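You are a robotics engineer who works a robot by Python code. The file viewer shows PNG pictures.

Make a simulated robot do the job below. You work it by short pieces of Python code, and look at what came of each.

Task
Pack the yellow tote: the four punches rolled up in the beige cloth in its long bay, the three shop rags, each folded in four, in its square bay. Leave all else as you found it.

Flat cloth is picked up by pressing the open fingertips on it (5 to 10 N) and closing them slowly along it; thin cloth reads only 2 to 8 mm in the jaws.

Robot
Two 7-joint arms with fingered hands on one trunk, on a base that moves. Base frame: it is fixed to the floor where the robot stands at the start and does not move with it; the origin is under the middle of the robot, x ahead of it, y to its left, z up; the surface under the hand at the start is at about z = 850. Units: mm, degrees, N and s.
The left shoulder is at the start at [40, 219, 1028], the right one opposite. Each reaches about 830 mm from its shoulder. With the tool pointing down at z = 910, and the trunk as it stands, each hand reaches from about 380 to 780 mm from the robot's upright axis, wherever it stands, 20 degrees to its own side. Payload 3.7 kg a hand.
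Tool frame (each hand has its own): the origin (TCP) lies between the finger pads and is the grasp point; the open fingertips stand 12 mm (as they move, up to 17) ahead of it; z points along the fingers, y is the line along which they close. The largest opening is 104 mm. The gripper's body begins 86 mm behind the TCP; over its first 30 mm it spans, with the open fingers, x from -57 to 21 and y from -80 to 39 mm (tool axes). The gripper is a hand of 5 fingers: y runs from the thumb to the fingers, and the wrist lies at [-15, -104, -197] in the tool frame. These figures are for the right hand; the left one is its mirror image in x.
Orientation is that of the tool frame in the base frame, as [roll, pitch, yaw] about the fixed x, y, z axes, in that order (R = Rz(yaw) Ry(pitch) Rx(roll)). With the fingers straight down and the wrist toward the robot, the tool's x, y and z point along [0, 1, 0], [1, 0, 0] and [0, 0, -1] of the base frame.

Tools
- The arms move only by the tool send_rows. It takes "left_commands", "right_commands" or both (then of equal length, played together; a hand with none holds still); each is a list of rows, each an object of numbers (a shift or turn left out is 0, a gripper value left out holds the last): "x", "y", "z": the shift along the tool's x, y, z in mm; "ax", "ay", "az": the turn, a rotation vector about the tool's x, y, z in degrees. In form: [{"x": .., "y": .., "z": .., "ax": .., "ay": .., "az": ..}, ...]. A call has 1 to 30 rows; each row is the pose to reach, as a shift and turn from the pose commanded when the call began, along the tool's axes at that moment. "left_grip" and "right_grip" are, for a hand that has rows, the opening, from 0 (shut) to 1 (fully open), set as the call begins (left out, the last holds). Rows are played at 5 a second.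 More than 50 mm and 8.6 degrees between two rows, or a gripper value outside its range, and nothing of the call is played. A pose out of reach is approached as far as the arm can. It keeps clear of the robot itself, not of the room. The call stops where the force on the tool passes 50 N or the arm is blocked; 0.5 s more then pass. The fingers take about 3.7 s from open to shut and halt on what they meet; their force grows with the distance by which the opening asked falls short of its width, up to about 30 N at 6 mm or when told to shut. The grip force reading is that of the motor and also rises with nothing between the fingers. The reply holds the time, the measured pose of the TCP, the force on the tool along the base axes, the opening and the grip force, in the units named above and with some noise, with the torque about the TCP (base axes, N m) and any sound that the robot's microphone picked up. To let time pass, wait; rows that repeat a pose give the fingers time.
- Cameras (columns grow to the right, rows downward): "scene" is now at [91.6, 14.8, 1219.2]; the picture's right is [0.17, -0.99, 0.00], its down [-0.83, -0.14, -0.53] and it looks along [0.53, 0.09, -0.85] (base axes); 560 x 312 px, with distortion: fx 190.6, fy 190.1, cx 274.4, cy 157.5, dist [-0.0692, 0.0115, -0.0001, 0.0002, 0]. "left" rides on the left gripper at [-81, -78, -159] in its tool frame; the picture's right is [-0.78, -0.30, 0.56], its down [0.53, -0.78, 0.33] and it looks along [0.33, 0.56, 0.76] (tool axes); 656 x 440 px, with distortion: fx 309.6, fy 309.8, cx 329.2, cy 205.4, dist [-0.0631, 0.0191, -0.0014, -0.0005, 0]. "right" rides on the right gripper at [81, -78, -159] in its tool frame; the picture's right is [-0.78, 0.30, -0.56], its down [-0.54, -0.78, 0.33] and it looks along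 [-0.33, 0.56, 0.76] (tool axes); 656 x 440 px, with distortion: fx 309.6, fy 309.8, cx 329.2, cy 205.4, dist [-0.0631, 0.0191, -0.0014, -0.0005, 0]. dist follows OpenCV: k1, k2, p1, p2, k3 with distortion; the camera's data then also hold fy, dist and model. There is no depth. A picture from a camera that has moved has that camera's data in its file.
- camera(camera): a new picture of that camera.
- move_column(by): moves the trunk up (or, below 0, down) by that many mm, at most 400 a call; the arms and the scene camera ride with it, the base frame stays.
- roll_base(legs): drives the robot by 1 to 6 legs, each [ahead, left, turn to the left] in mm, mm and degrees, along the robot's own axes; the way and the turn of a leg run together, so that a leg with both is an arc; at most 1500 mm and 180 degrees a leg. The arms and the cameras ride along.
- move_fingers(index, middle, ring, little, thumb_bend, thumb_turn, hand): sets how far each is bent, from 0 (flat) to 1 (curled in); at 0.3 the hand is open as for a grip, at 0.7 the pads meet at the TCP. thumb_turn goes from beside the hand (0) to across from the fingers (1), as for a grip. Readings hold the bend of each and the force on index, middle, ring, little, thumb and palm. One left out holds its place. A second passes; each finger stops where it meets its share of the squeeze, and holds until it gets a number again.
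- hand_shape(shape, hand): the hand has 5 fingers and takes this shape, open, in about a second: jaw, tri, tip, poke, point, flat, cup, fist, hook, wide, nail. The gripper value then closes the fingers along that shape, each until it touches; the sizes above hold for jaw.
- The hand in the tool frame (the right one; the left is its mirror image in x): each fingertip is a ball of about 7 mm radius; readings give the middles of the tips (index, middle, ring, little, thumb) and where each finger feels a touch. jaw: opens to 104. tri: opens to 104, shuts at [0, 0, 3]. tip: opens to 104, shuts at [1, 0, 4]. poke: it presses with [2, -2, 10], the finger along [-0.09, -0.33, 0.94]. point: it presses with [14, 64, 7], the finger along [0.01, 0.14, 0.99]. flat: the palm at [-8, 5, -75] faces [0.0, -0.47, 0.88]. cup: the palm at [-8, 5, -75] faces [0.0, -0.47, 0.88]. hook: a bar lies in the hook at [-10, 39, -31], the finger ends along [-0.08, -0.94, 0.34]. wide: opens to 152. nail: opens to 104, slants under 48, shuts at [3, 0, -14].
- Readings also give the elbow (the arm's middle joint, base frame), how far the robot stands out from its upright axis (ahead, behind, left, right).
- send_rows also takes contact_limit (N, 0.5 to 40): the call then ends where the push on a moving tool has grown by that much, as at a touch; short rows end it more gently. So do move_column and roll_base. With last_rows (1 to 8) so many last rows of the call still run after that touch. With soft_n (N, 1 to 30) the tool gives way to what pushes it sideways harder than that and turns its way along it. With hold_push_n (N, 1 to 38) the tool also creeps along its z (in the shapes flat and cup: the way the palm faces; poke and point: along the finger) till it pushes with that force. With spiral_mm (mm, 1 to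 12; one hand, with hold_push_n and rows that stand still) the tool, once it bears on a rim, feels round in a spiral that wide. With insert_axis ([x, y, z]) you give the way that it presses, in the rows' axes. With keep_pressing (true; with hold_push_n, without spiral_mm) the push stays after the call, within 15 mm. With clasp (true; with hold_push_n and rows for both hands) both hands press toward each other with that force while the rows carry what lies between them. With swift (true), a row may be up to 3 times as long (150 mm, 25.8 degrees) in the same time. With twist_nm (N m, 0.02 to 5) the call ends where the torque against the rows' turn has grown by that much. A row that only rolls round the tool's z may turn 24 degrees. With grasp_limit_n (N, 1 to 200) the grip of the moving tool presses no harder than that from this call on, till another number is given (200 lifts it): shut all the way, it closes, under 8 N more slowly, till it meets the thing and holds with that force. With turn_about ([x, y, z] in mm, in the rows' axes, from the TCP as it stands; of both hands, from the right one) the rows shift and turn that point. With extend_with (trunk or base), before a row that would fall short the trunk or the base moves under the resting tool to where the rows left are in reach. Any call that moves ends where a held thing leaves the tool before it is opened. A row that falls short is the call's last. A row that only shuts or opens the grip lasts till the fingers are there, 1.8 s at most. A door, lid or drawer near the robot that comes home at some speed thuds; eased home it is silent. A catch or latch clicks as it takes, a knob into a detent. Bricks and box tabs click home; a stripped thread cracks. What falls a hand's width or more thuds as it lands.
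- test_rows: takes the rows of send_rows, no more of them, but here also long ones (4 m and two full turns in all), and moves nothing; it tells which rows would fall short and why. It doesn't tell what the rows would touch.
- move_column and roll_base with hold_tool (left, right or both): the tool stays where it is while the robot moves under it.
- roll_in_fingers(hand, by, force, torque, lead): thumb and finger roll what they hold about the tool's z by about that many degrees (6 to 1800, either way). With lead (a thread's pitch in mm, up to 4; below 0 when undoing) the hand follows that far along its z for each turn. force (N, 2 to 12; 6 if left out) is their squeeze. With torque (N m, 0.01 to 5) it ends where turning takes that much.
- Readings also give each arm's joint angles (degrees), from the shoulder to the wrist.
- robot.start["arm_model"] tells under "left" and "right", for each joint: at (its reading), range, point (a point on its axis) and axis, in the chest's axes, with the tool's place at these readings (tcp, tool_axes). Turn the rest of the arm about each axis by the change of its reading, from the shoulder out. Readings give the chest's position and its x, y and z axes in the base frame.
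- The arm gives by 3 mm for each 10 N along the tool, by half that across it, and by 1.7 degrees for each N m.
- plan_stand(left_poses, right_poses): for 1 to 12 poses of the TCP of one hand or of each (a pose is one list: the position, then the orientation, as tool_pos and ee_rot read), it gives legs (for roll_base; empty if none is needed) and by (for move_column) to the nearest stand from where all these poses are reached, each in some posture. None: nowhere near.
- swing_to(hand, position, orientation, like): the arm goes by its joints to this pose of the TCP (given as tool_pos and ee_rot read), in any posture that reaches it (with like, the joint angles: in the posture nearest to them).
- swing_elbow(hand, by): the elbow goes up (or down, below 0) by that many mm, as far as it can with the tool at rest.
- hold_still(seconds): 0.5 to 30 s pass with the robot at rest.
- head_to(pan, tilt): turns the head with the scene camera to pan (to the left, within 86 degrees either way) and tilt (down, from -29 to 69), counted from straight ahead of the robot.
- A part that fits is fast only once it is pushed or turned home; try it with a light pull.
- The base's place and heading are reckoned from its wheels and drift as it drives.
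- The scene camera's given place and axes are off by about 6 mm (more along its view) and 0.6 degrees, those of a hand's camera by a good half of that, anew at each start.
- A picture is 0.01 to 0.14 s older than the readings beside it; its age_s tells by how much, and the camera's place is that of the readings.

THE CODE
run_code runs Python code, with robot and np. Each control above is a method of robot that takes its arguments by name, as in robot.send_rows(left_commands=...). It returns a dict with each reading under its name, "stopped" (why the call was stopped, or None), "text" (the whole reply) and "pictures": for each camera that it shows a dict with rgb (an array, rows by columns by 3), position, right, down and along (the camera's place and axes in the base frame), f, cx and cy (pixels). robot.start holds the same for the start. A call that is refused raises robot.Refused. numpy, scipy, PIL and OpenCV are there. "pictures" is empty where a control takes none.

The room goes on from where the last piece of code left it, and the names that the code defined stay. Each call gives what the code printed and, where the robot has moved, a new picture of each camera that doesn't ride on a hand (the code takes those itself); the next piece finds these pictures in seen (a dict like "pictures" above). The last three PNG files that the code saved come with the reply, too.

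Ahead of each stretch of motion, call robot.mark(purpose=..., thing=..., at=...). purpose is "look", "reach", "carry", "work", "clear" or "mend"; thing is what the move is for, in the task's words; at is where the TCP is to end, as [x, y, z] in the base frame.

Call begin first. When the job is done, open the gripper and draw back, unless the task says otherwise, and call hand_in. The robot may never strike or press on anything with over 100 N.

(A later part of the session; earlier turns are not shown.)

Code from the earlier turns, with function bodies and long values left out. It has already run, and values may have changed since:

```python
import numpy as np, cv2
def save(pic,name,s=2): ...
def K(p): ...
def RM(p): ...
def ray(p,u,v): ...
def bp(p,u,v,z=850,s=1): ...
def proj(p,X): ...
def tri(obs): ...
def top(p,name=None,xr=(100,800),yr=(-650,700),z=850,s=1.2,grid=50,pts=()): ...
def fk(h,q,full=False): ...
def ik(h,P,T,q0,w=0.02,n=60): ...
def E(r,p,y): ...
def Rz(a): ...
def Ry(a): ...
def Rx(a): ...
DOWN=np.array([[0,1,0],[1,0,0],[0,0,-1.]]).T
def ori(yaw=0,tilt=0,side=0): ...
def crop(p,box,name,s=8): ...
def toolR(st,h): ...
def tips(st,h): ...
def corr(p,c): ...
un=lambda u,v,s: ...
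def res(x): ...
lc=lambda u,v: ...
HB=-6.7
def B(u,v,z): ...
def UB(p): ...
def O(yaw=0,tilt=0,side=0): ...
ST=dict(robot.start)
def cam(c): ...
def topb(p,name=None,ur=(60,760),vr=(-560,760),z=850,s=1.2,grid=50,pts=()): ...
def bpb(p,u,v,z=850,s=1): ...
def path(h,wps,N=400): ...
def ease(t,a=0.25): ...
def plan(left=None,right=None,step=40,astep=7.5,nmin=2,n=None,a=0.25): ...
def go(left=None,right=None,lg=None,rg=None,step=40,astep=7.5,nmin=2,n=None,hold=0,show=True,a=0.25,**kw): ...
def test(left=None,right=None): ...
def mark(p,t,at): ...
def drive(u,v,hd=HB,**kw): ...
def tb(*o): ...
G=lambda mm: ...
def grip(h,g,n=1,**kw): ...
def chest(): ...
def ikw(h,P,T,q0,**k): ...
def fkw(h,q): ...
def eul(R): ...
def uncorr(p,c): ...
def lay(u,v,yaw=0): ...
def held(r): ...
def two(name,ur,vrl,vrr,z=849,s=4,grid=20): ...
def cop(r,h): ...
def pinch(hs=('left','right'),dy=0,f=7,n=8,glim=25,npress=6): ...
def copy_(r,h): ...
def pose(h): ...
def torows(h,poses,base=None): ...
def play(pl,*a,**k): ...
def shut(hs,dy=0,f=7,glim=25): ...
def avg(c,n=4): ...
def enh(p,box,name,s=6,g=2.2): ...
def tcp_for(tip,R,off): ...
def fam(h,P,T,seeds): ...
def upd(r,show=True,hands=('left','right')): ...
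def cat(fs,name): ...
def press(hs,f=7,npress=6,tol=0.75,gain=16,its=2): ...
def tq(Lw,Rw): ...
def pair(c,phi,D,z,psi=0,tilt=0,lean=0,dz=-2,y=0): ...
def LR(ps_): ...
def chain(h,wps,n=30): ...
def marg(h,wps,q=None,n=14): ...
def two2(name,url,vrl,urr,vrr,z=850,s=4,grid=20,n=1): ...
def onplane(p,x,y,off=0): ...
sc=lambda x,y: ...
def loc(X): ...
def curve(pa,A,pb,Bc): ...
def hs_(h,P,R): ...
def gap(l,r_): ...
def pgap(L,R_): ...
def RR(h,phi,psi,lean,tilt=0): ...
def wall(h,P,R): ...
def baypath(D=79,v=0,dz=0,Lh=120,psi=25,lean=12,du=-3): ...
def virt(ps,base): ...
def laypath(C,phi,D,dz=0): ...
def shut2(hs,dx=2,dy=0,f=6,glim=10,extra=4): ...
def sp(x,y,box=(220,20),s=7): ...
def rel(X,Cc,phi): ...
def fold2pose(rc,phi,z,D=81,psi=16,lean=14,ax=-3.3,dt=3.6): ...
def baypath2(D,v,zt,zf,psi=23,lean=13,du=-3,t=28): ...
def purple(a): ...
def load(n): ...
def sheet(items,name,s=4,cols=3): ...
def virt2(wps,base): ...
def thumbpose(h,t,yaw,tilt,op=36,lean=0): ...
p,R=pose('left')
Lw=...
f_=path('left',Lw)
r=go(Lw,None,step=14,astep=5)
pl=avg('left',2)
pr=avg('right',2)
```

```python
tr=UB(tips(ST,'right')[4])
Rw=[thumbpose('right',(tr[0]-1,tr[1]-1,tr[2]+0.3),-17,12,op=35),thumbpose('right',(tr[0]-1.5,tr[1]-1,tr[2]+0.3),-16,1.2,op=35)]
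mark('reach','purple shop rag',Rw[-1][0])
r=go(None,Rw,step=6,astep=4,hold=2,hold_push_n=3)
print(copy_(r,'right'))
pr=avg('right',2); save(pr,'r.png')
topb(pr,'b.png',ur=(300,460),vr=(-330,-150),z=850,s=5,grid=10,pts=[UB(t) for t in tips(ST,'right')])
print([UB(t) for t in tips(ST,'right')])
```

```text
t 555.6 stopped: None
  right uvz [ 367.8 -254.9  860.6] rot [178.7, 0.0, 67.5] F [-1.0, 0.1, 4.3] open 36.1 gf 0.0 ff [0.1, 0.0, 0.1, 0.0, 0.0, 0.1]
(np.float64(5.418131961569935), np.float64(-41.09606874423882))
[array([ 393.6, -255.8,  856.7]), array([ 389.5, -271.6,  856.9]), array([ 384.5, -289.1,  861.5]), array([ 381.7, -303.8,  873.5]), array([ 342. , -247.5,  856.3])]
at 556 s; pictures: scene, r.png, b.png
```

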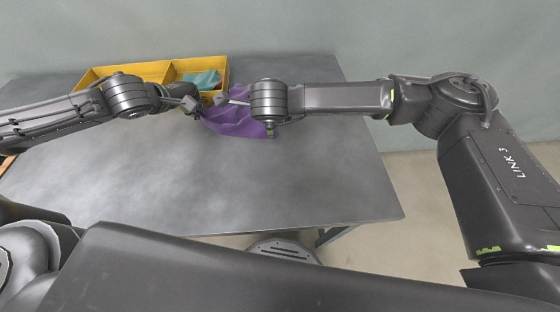

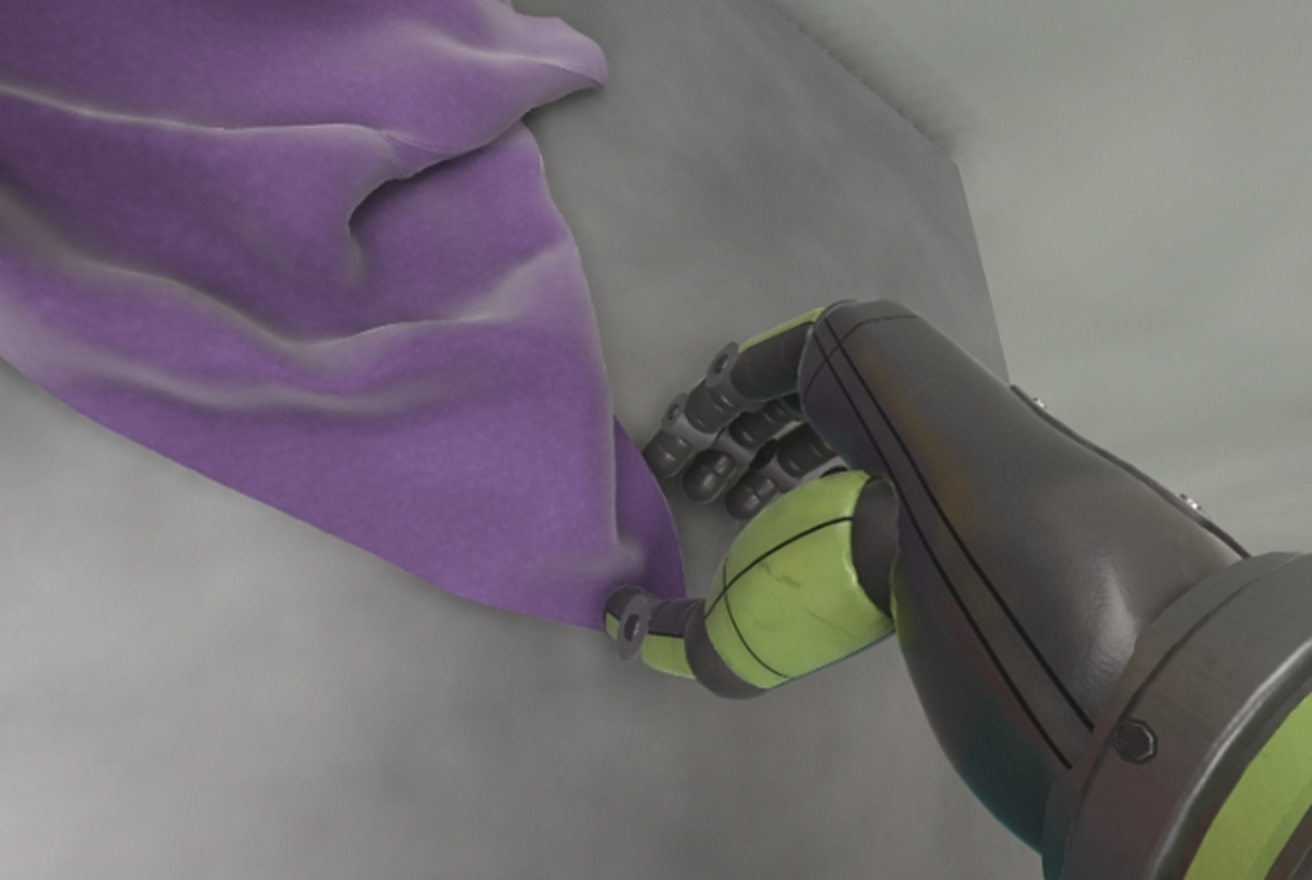

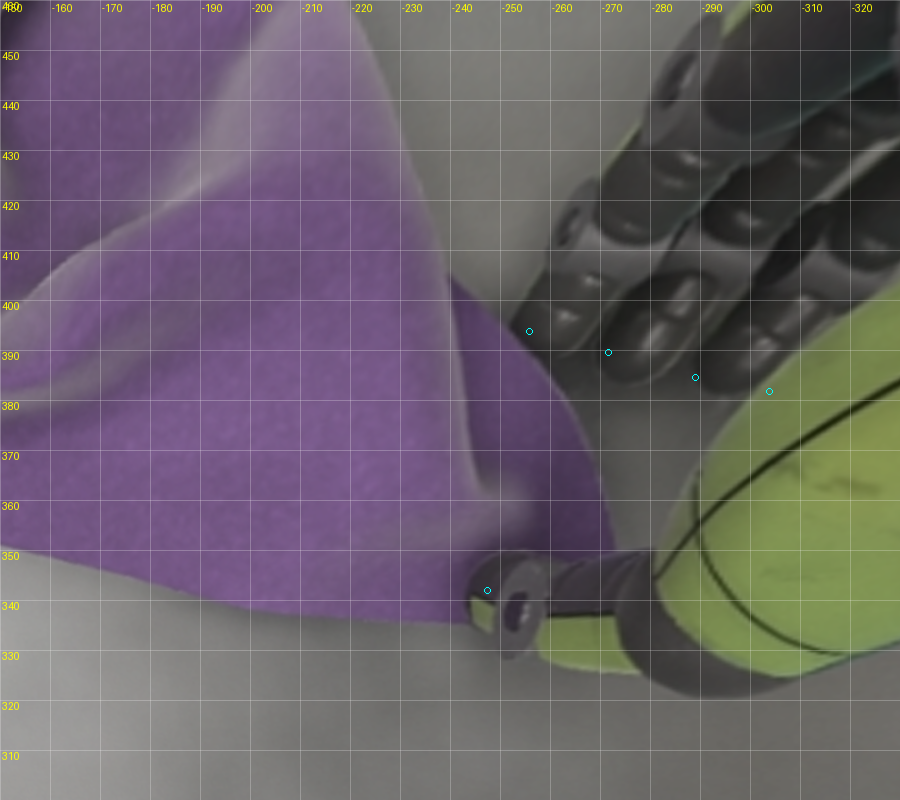

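```python
tr=UB(tips(ST,'right')[4])
Rw=[thumbpose('right',(tr[0],tr[1],tr[2]+0.3),-15,15,op=34),thumbpose('right',(tr[0],tr[1],tr[2]+0.3),-3,15,op=29),thumbpose('right',(tr[0],tr[1],tr[2]+0.3),-2,0,op=28)]
mark('mend','purple shop rag',Rw[-1][0])
r=go(None,Rw,rg=G(29),step=6,astep=4.5,hold=2,hold_push_n=2)
print(copy_(r,'right'))
pr=avg('right',2); save(pr,'r.png')
topb(pr,'b.png',ur=(300,460),vr=(-330,-150),z=850,s=5,grid=10,pts=[UB(t) for t in tips(ST,'right')])
print([UB(t) for t in tips(ST,'right')])
```

```text
t 559.6 stopped: None
  right uvz [ 364.1 -248.6  859.5] rot [179.7, 0.1, 81.1] F [0.1, -0.2, 2.6] open 19.6 gf 0.4 ff [0.0, 0.1, 0.0, 0.0, 0.0, 0.1]
(np.float64(3.698759367636344), np.float64(-42.123586343046036))
[array([ 381.5, -243.3,  855.6]), array([ 380.5, -261. ,  855.9]), array([ 375.3, -277.2,  859.3]), array([ 376.4, -292.1,  871.3]), array([ 349.1, -246.5,  857.7])]
at 560 s; pictures: scene, r.png, b.png
```

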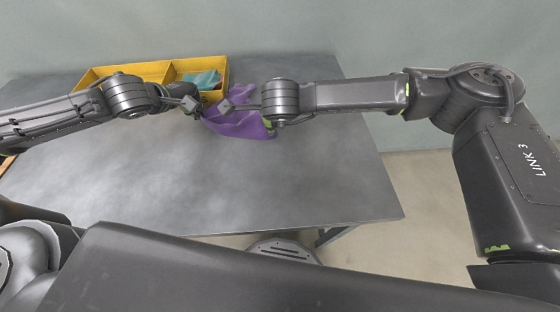

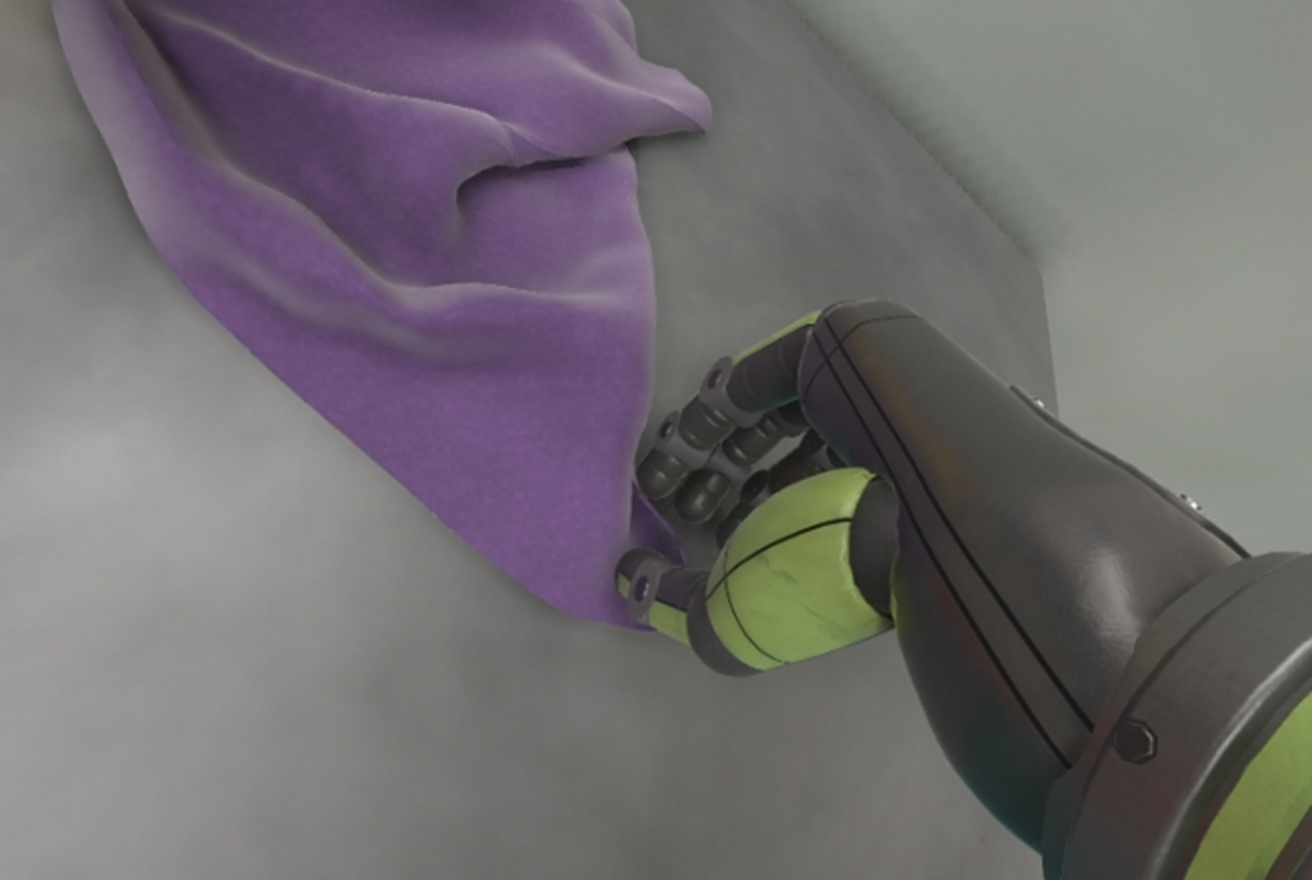

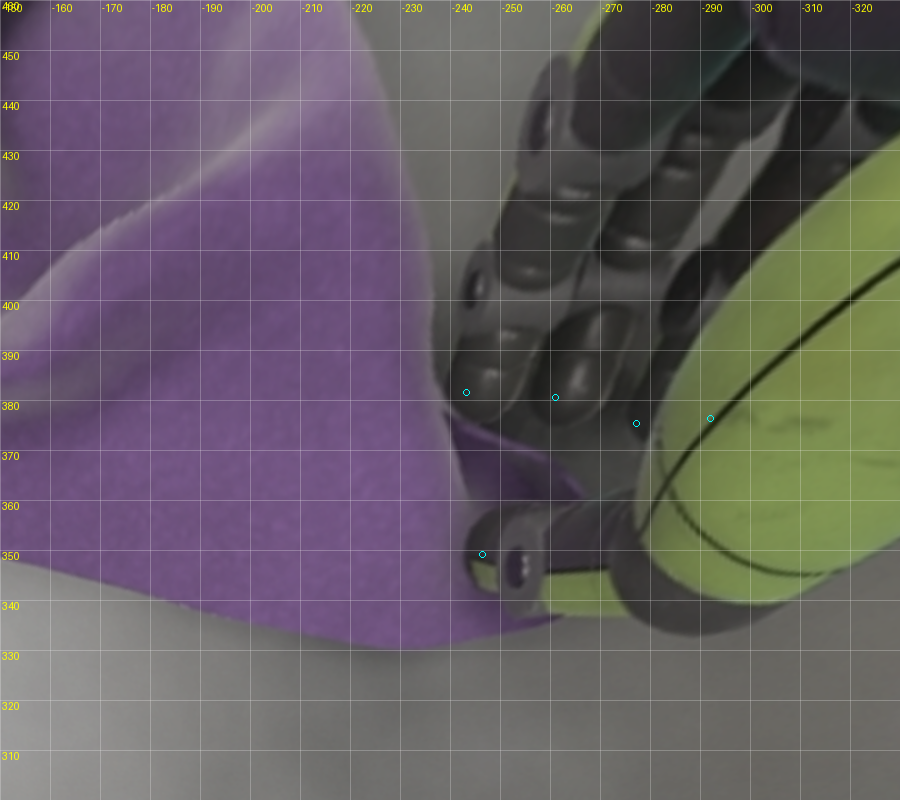

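```python
mark('reach','purple shop rag',ST['right_tool_pos'])
r=shut2(('right',),dx=0,f=3,glim=10)
pr=avg('right',2); save(pr,'r.png'); pl=cam('left'); save(pl,'l.png')
```

```text
t 562.4 stopped: None
  right uvz [ 364.3 -248.2  858.4] rot [-179.9, 0.0, 81.1] F [-0.8, -0.3, 2.7] open 6.7 gf 10.0 ff [1.3, 0.1, 0.0, 0.1, 0.1, 0.0]
   right [[6.6, 8.8, 2.9], [-11.8, 7.7, 1.9], [1.6, -3.0, -0.3]]
at 562 s; pictures: scene, r.png, l.png
```

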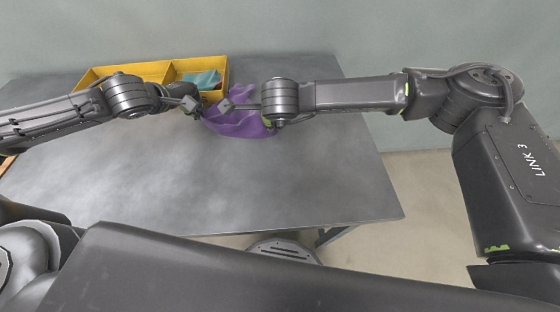

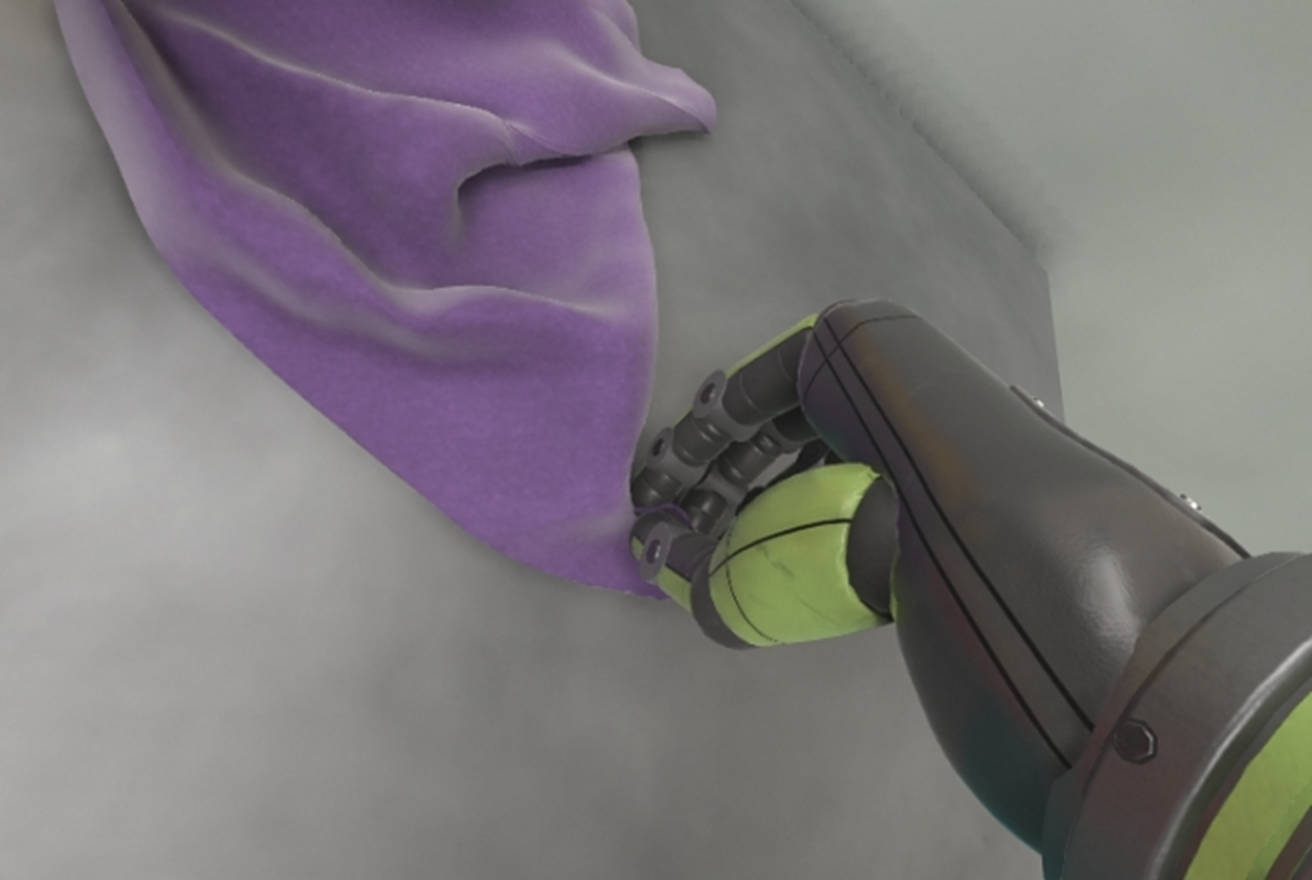

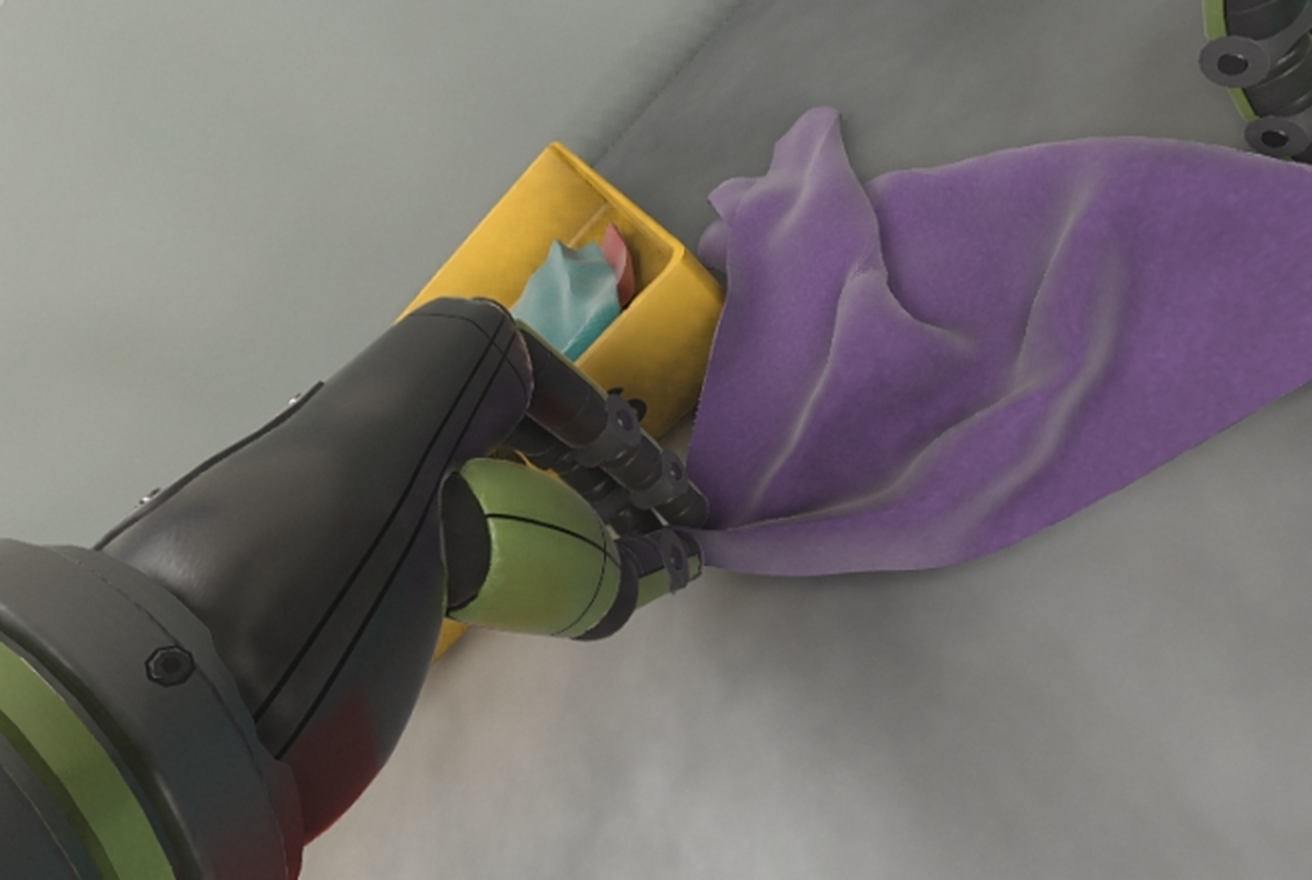

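```python
p,R=pose('right')
mark('work','purple shop rag',p+[0,0,35])
r=go(None,[(p+[0,0,35],R)],n=5)
print([ST['right_fingertips'][i] for i in (0,1,4)])
pr=avg('right',2); save(pr,'r.png'); pl=cam('left'); save(pl,'l.png')
```

```text
t 563.9 stopped: None
  right uvz [ 364.2 -249.2  896. ] rot [-179.8, 0.1, 81.0] F [-0.3, -0.2, 0.0] open 5.0 gf 10.1 ff [0.1, 0.0, 0.1, 0.1, 0.1, 0.1]
[[7.1, 8.7, 4.4], [-11.8, 7.7, 1.9], [0.7, -3.1, 1.2]]
at 564 s; pictures: scene, r.png, l.png
```

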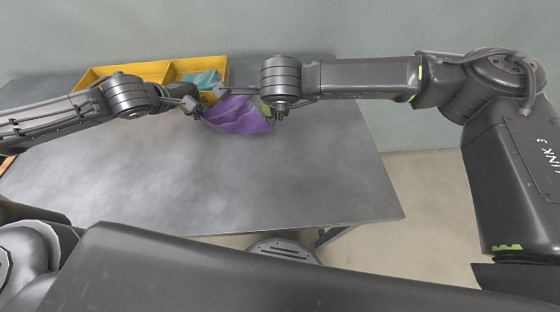

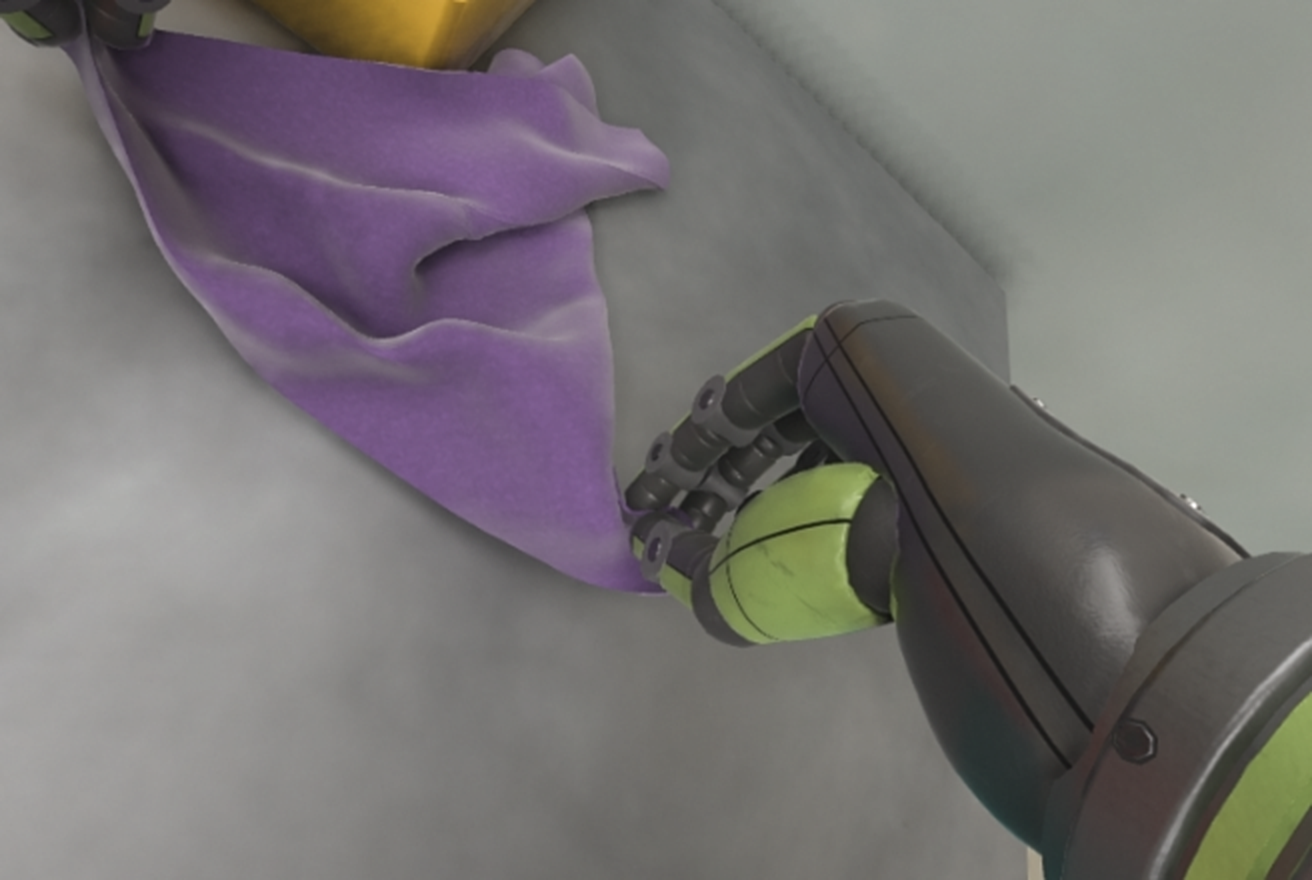

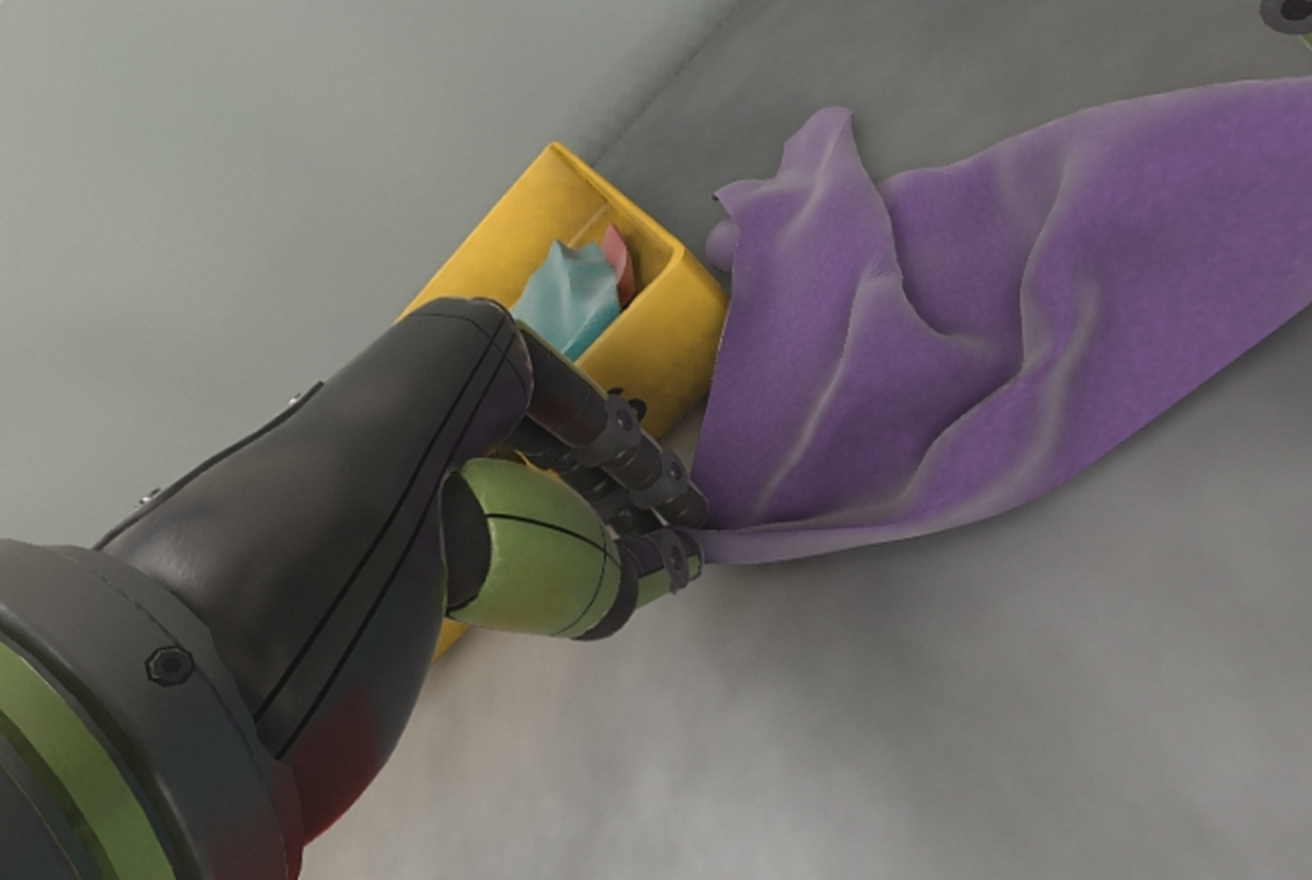

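```python
S=np.array((415,-305)); PH=9
def pp(c,phi,D,z,tilt,y=0,yl=0,yr=0,dz=0):
    l,r_=pair(c,phi,D,z,0,tilt,0,dz,y)
    return (l[0],RR('left',phi+yl,0,0,tilt)),(r_[0],RR('right',phi+yr,0,0,tilt))
ps=[pp((405,-185),-8,211,1000,10,yl=-2,yr=8),pp((455,-255),2,217,1110,20,yr=4),pp(S,PH,220,1150,28,y=105,yr=2)]
L,R_=LR(ps); print(pgap(L,R_),tq(L,R_))
mark('work','purple shop rag',R_[-1][0])
r=go(L,R_,step=20,astep=5)
for h in ('left','right'): print([ST[h+'_fingertips'][i] for i in (0,1,4)])
pl=cam('left'); pr=cam('right'); save(pl,'l.png'); save(pr,'r.png')
ps_=avg('scene',4); enh(ps_,(200,0,380,130),'s.png',6,1.3)
```

```text
(9.6, 0, 0) every row is in reach
t 570.5 stopped: None
  left uvz [ 500.3 -178.5 1150.9] rot [152.0, 0.1, 92.2] F [-1.6, -0.8, -0.6] open 0.0 gf 10.3 ff [0.1, 0.0, 0.0, 0.0, 0.0, 0.1]
  right uvz [ 535.6 -396.6 1150.4] rot [151.8, 0.1, 94.4] F [0.1, -1.0, -1.2] open 4.2 gf 10.5 ff [0.0, 0.0, 0.0, 0.0, 0.1, 0.1]
[[-6.9, 3.0, 4.1], [11.1, 3.5, 4.6], [0.9, -9.1, 3.1]]
[[5.3, 8.8, 3.9], [-11.1, 7.3, 2.4], [1.1, -2.8, 0.5]]
at 575 s; pictures: scene, l.png, r.png, s.png
```

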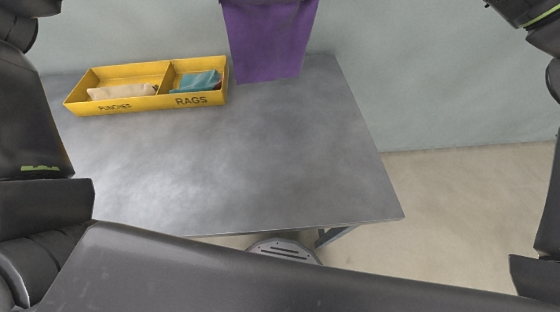

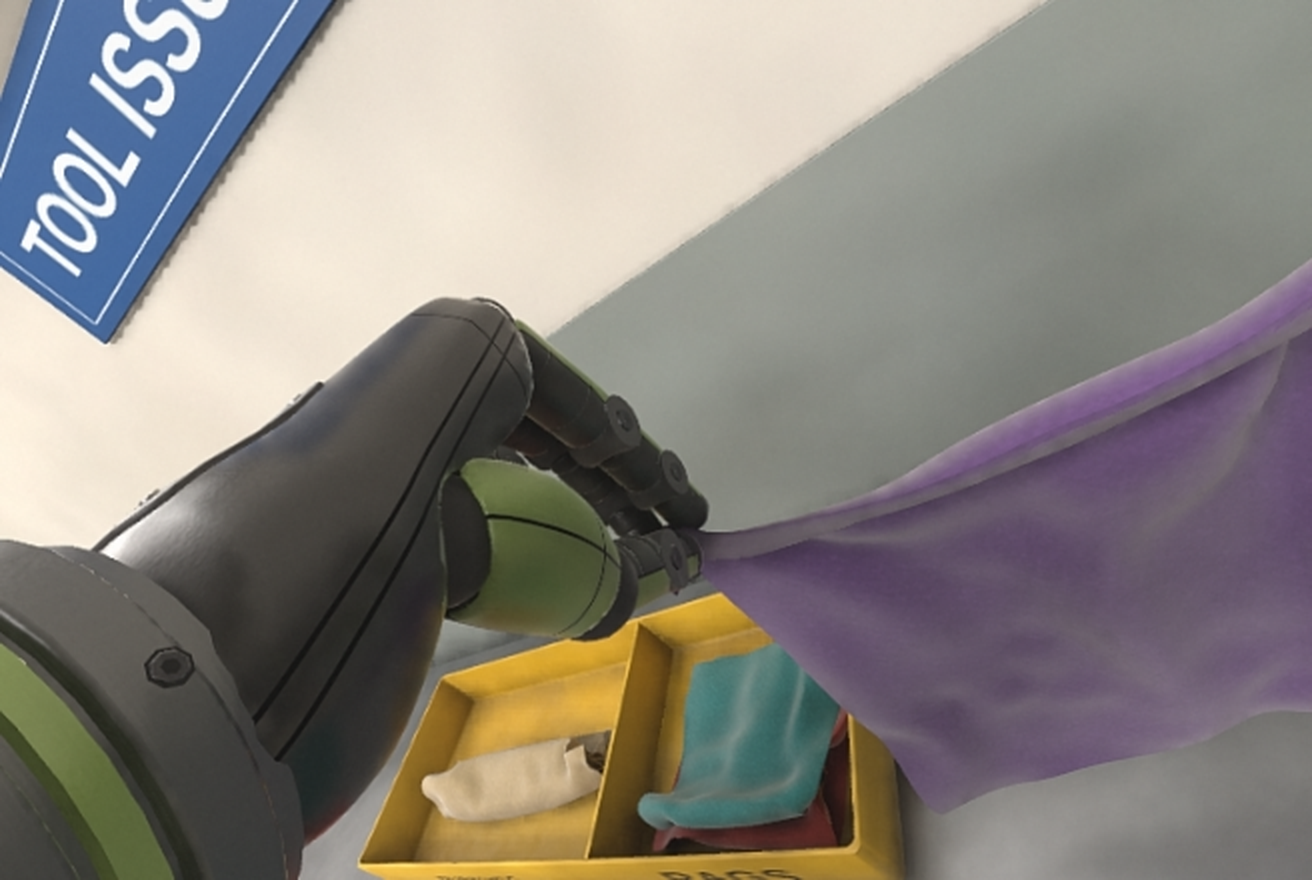

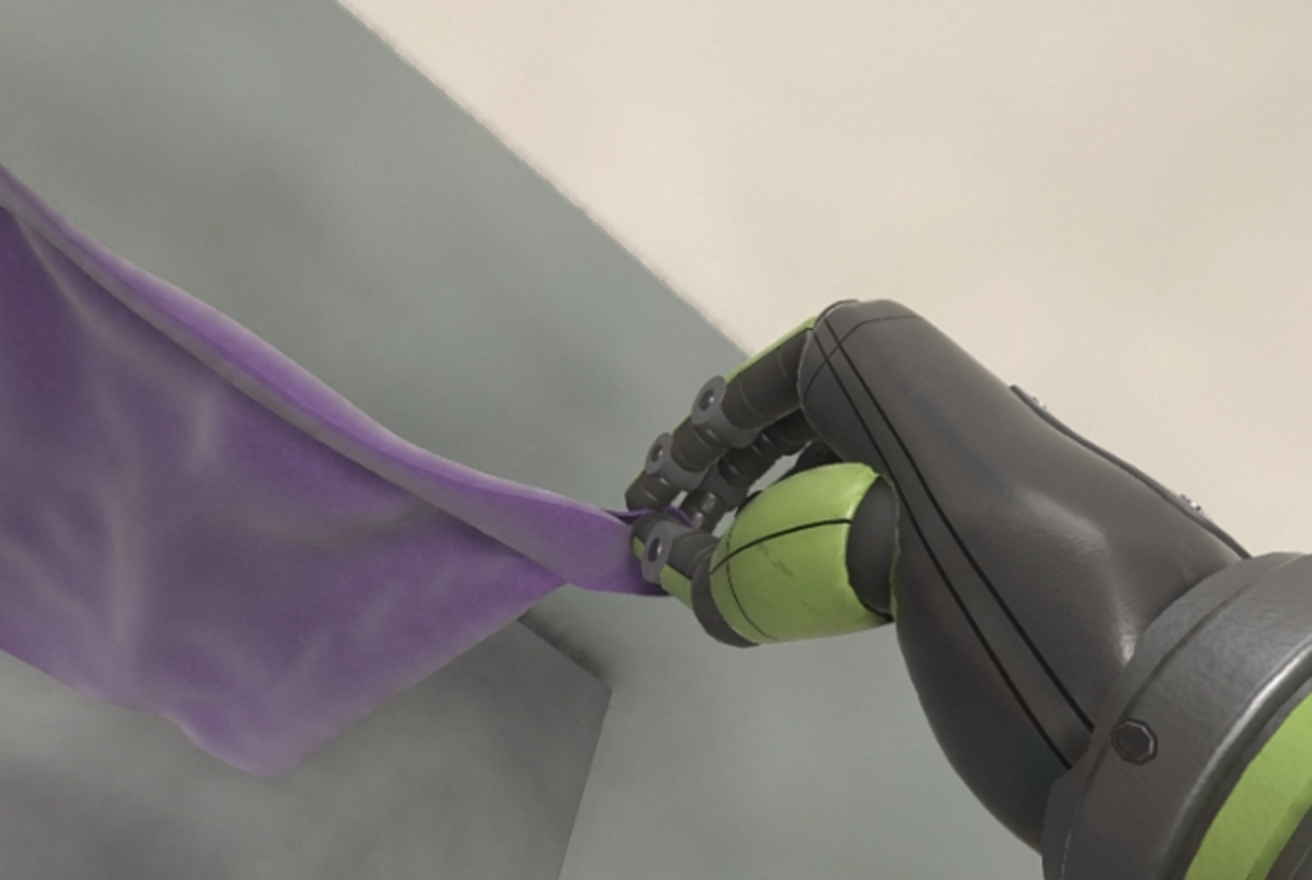

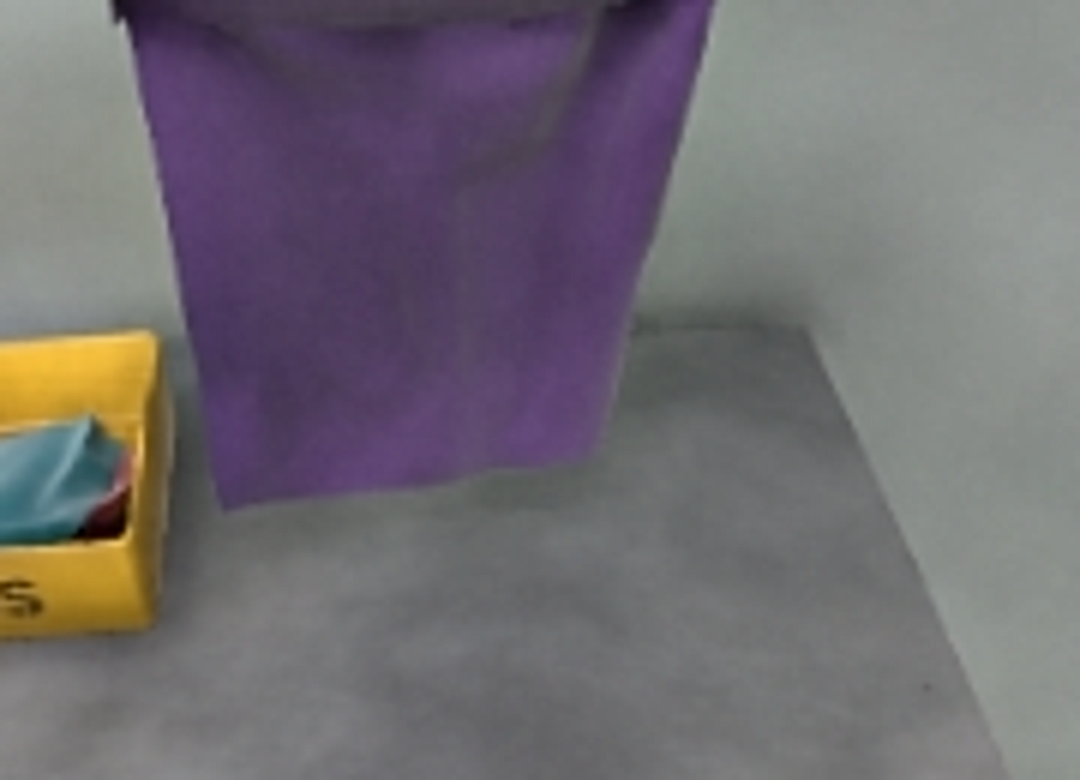

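```python
Sx=lambda x,y:sp(x,y,(200,0),6)
for nm,a,b in (('BL',(pl,943,813,2),Sx(222,511)),('BR',(pr,275,775,2),Sx(596,460))):
    X,e=tb(a,b); print(nm,X,e,rel(X,S,PH))
def onpl(p,x,y,s,y0):
    d=np.array(ray(p,x/s,y/s)).ravel(); o=np.array(p['position']); n=Rz(PH+HB)@[1,0,0]; P0=B(S[0],S[1],0)+n*y0
    X=UB(o+d*((P0-o)@n)/(d@n)); return rel(X,S,PH)
for x,y in ((222,511),(596,460),(470,477),(128,20),(712,3),(650,250),(175,270),(300,28),(600,10)):
    q=Sx(x,y); print((x,y),onpl(q[0],q[1],q[2],1,105))
pr=avg('right',3); enh(pr,(0,230,340,420),'r.png',4,2.0)
pl=avg('left',3); enh(pl,(330,200,656,420),'l.png',4,2.0)
```

```text
BL [ 500.  -162.1  914.8] [2.6, 2.6] (np.float64(106.3), np.float64(127.8), np.float64(914.8))
BR [ 534.2 -358.3  905. ] [0.2, 0.2] (np.float64(109.4), np.float64(-71.3), np.float64(905.0))
(222, 511) (np.float64(105.0), np.float64(130.2), np.float64(917.3))
(596, 460) (np.float64(105.0), np.float64(-69.4), np.float64(908.4))
(470, 477) (np.float64(105.0), np.float64(0.4), np.float64(911.2))
(128, 20) (np.float64(105.0), np.float64(127.9), np.float64(1129.7))
(712, 3) (np.float64(105.0), np.float64(-98.1), np.float64(1113.8))
(650, 250) (np.float64(105.0), np.float64(-85.0), np.float64(1017.4))
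(175, 270) (np.float64(105.0), np.float64(129.1), np.float64(1039.0))
(300, 28) (np.float64(105.0), np.float64(66.5), np.float64(1120.2))
(600, 10) (np.float64(105.0), np.float64(-51.2), np.float64(1115.1))
at 583 s; pictures: r.png, l.png
```

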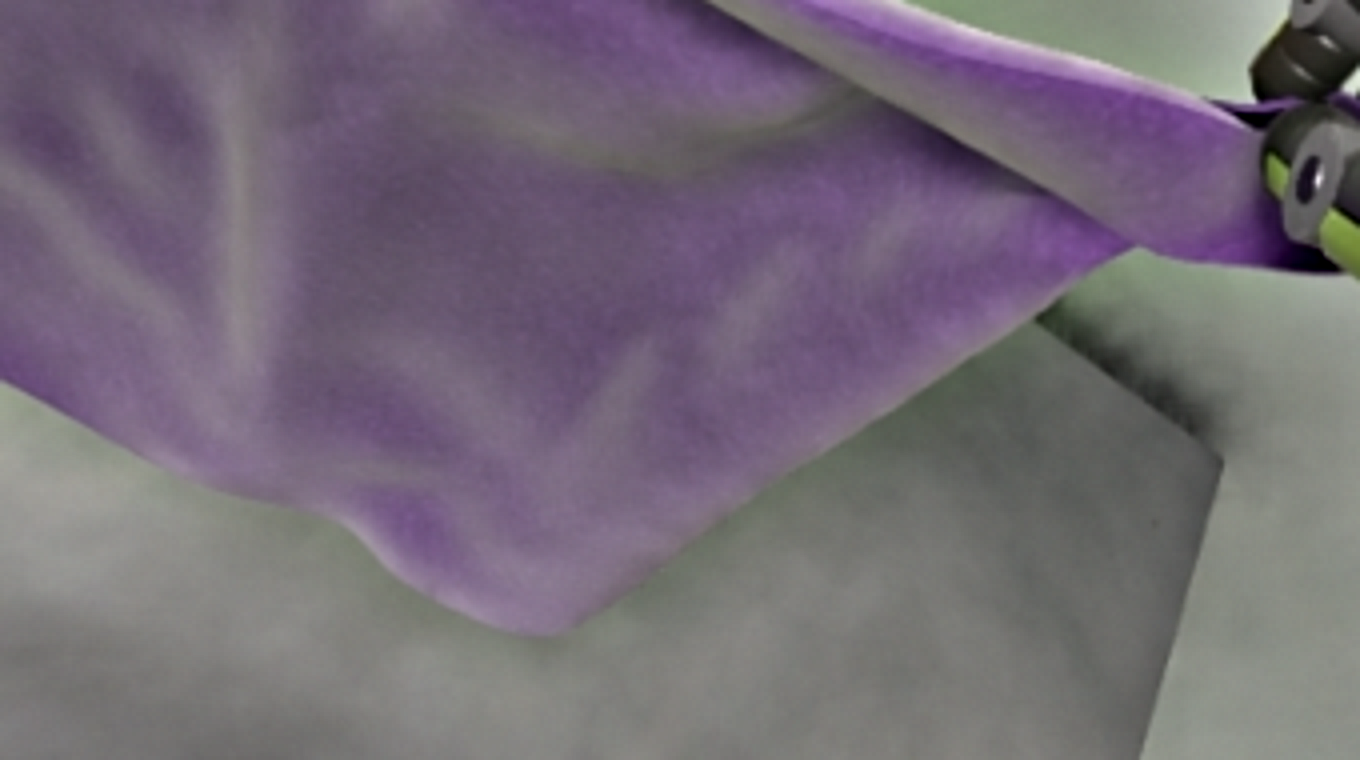

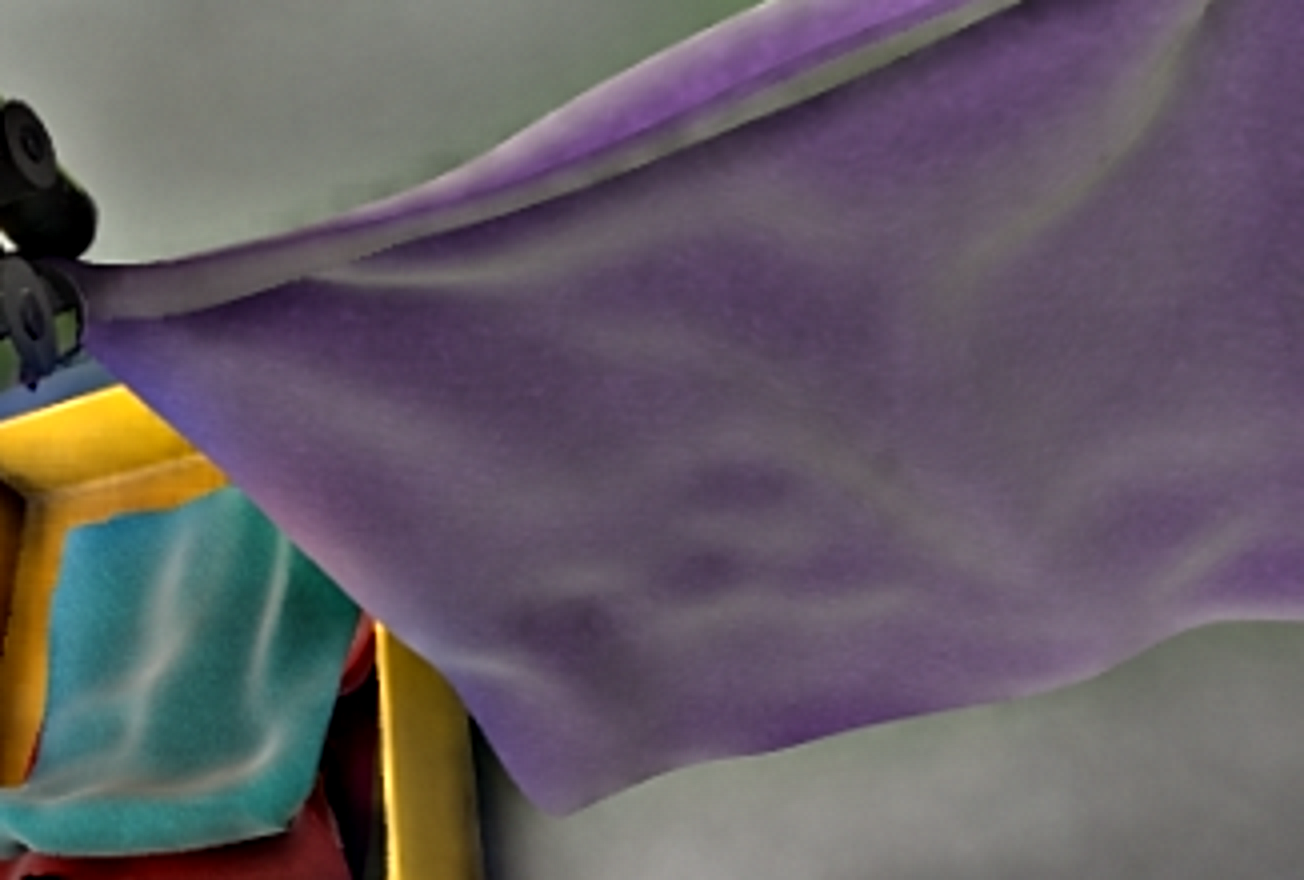

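```python
def pq(c,phi,D,z,tilt,y=0,yr=0,lr=0,dz=0,tr=None):
    "pair whose right hand has an extra yaw yr and an inward lean lr"
    l,r_=pair(c,phi,D,z,0,tilt,0,dz,y); T=Rz(phi+HB)@Ry(-(tilt if tr is None else tr))
    return l,(r_[0],T@Rx(-lr)@Rz(yr)@DOWN)
ps=[pq(S,PH,232,1140,26,y=105,yr=-60,lr=8,tr=12)]
L,R_=LR(ps); print(pgap(L,R_),tq(L,R_))
mark('work','purple shop rag',R_[-1][0])
r=go(L,R_,step=20,astep=7)
for h in ('left','right'): print([ST[h+'_fingertips'][i] for i in (0,1,4)])
pl=cam('left'); pr=cam('right'); save(pl,'l.png'); save(pr,'r.png')
ps_=avg('scene',2); enh(ps_,(200,0,380,130),'s.png',6,1.3)
```

```text
(-7.0, 0, 3) every row is in reach
t 590.2 stopped: None
  left uvz [ 501.1 -173.8 1140.1] rot [153.9, 0.0, 92.7] F [-1.5, -1.2, -0.3] open 0.0 gf 10.1 ff [0.0, 0.0, 0.1, 0.1, 0.1, 0.1]
  right uvz [ 537.6 -402.3 1139.8] rot [167.1, -6.4, 32.3] F [-0.3, -0.4, -0.6] open 4.2 gf 9.7 ff [0.0, 0.0, 0.0, 0.0, 0.1, 0.1]
[[-6.9, 3.0, 4.1], [11.1, 3.5, 4.6], [0.9, -9.1, 3.1]]
[[5.3, 8.8, 3.9], [-11.1, 7.3, 2.4], [1.1, -2.8, 0.5]]
at 594 s; pictures: scene, l.png, r.png, s.png
```

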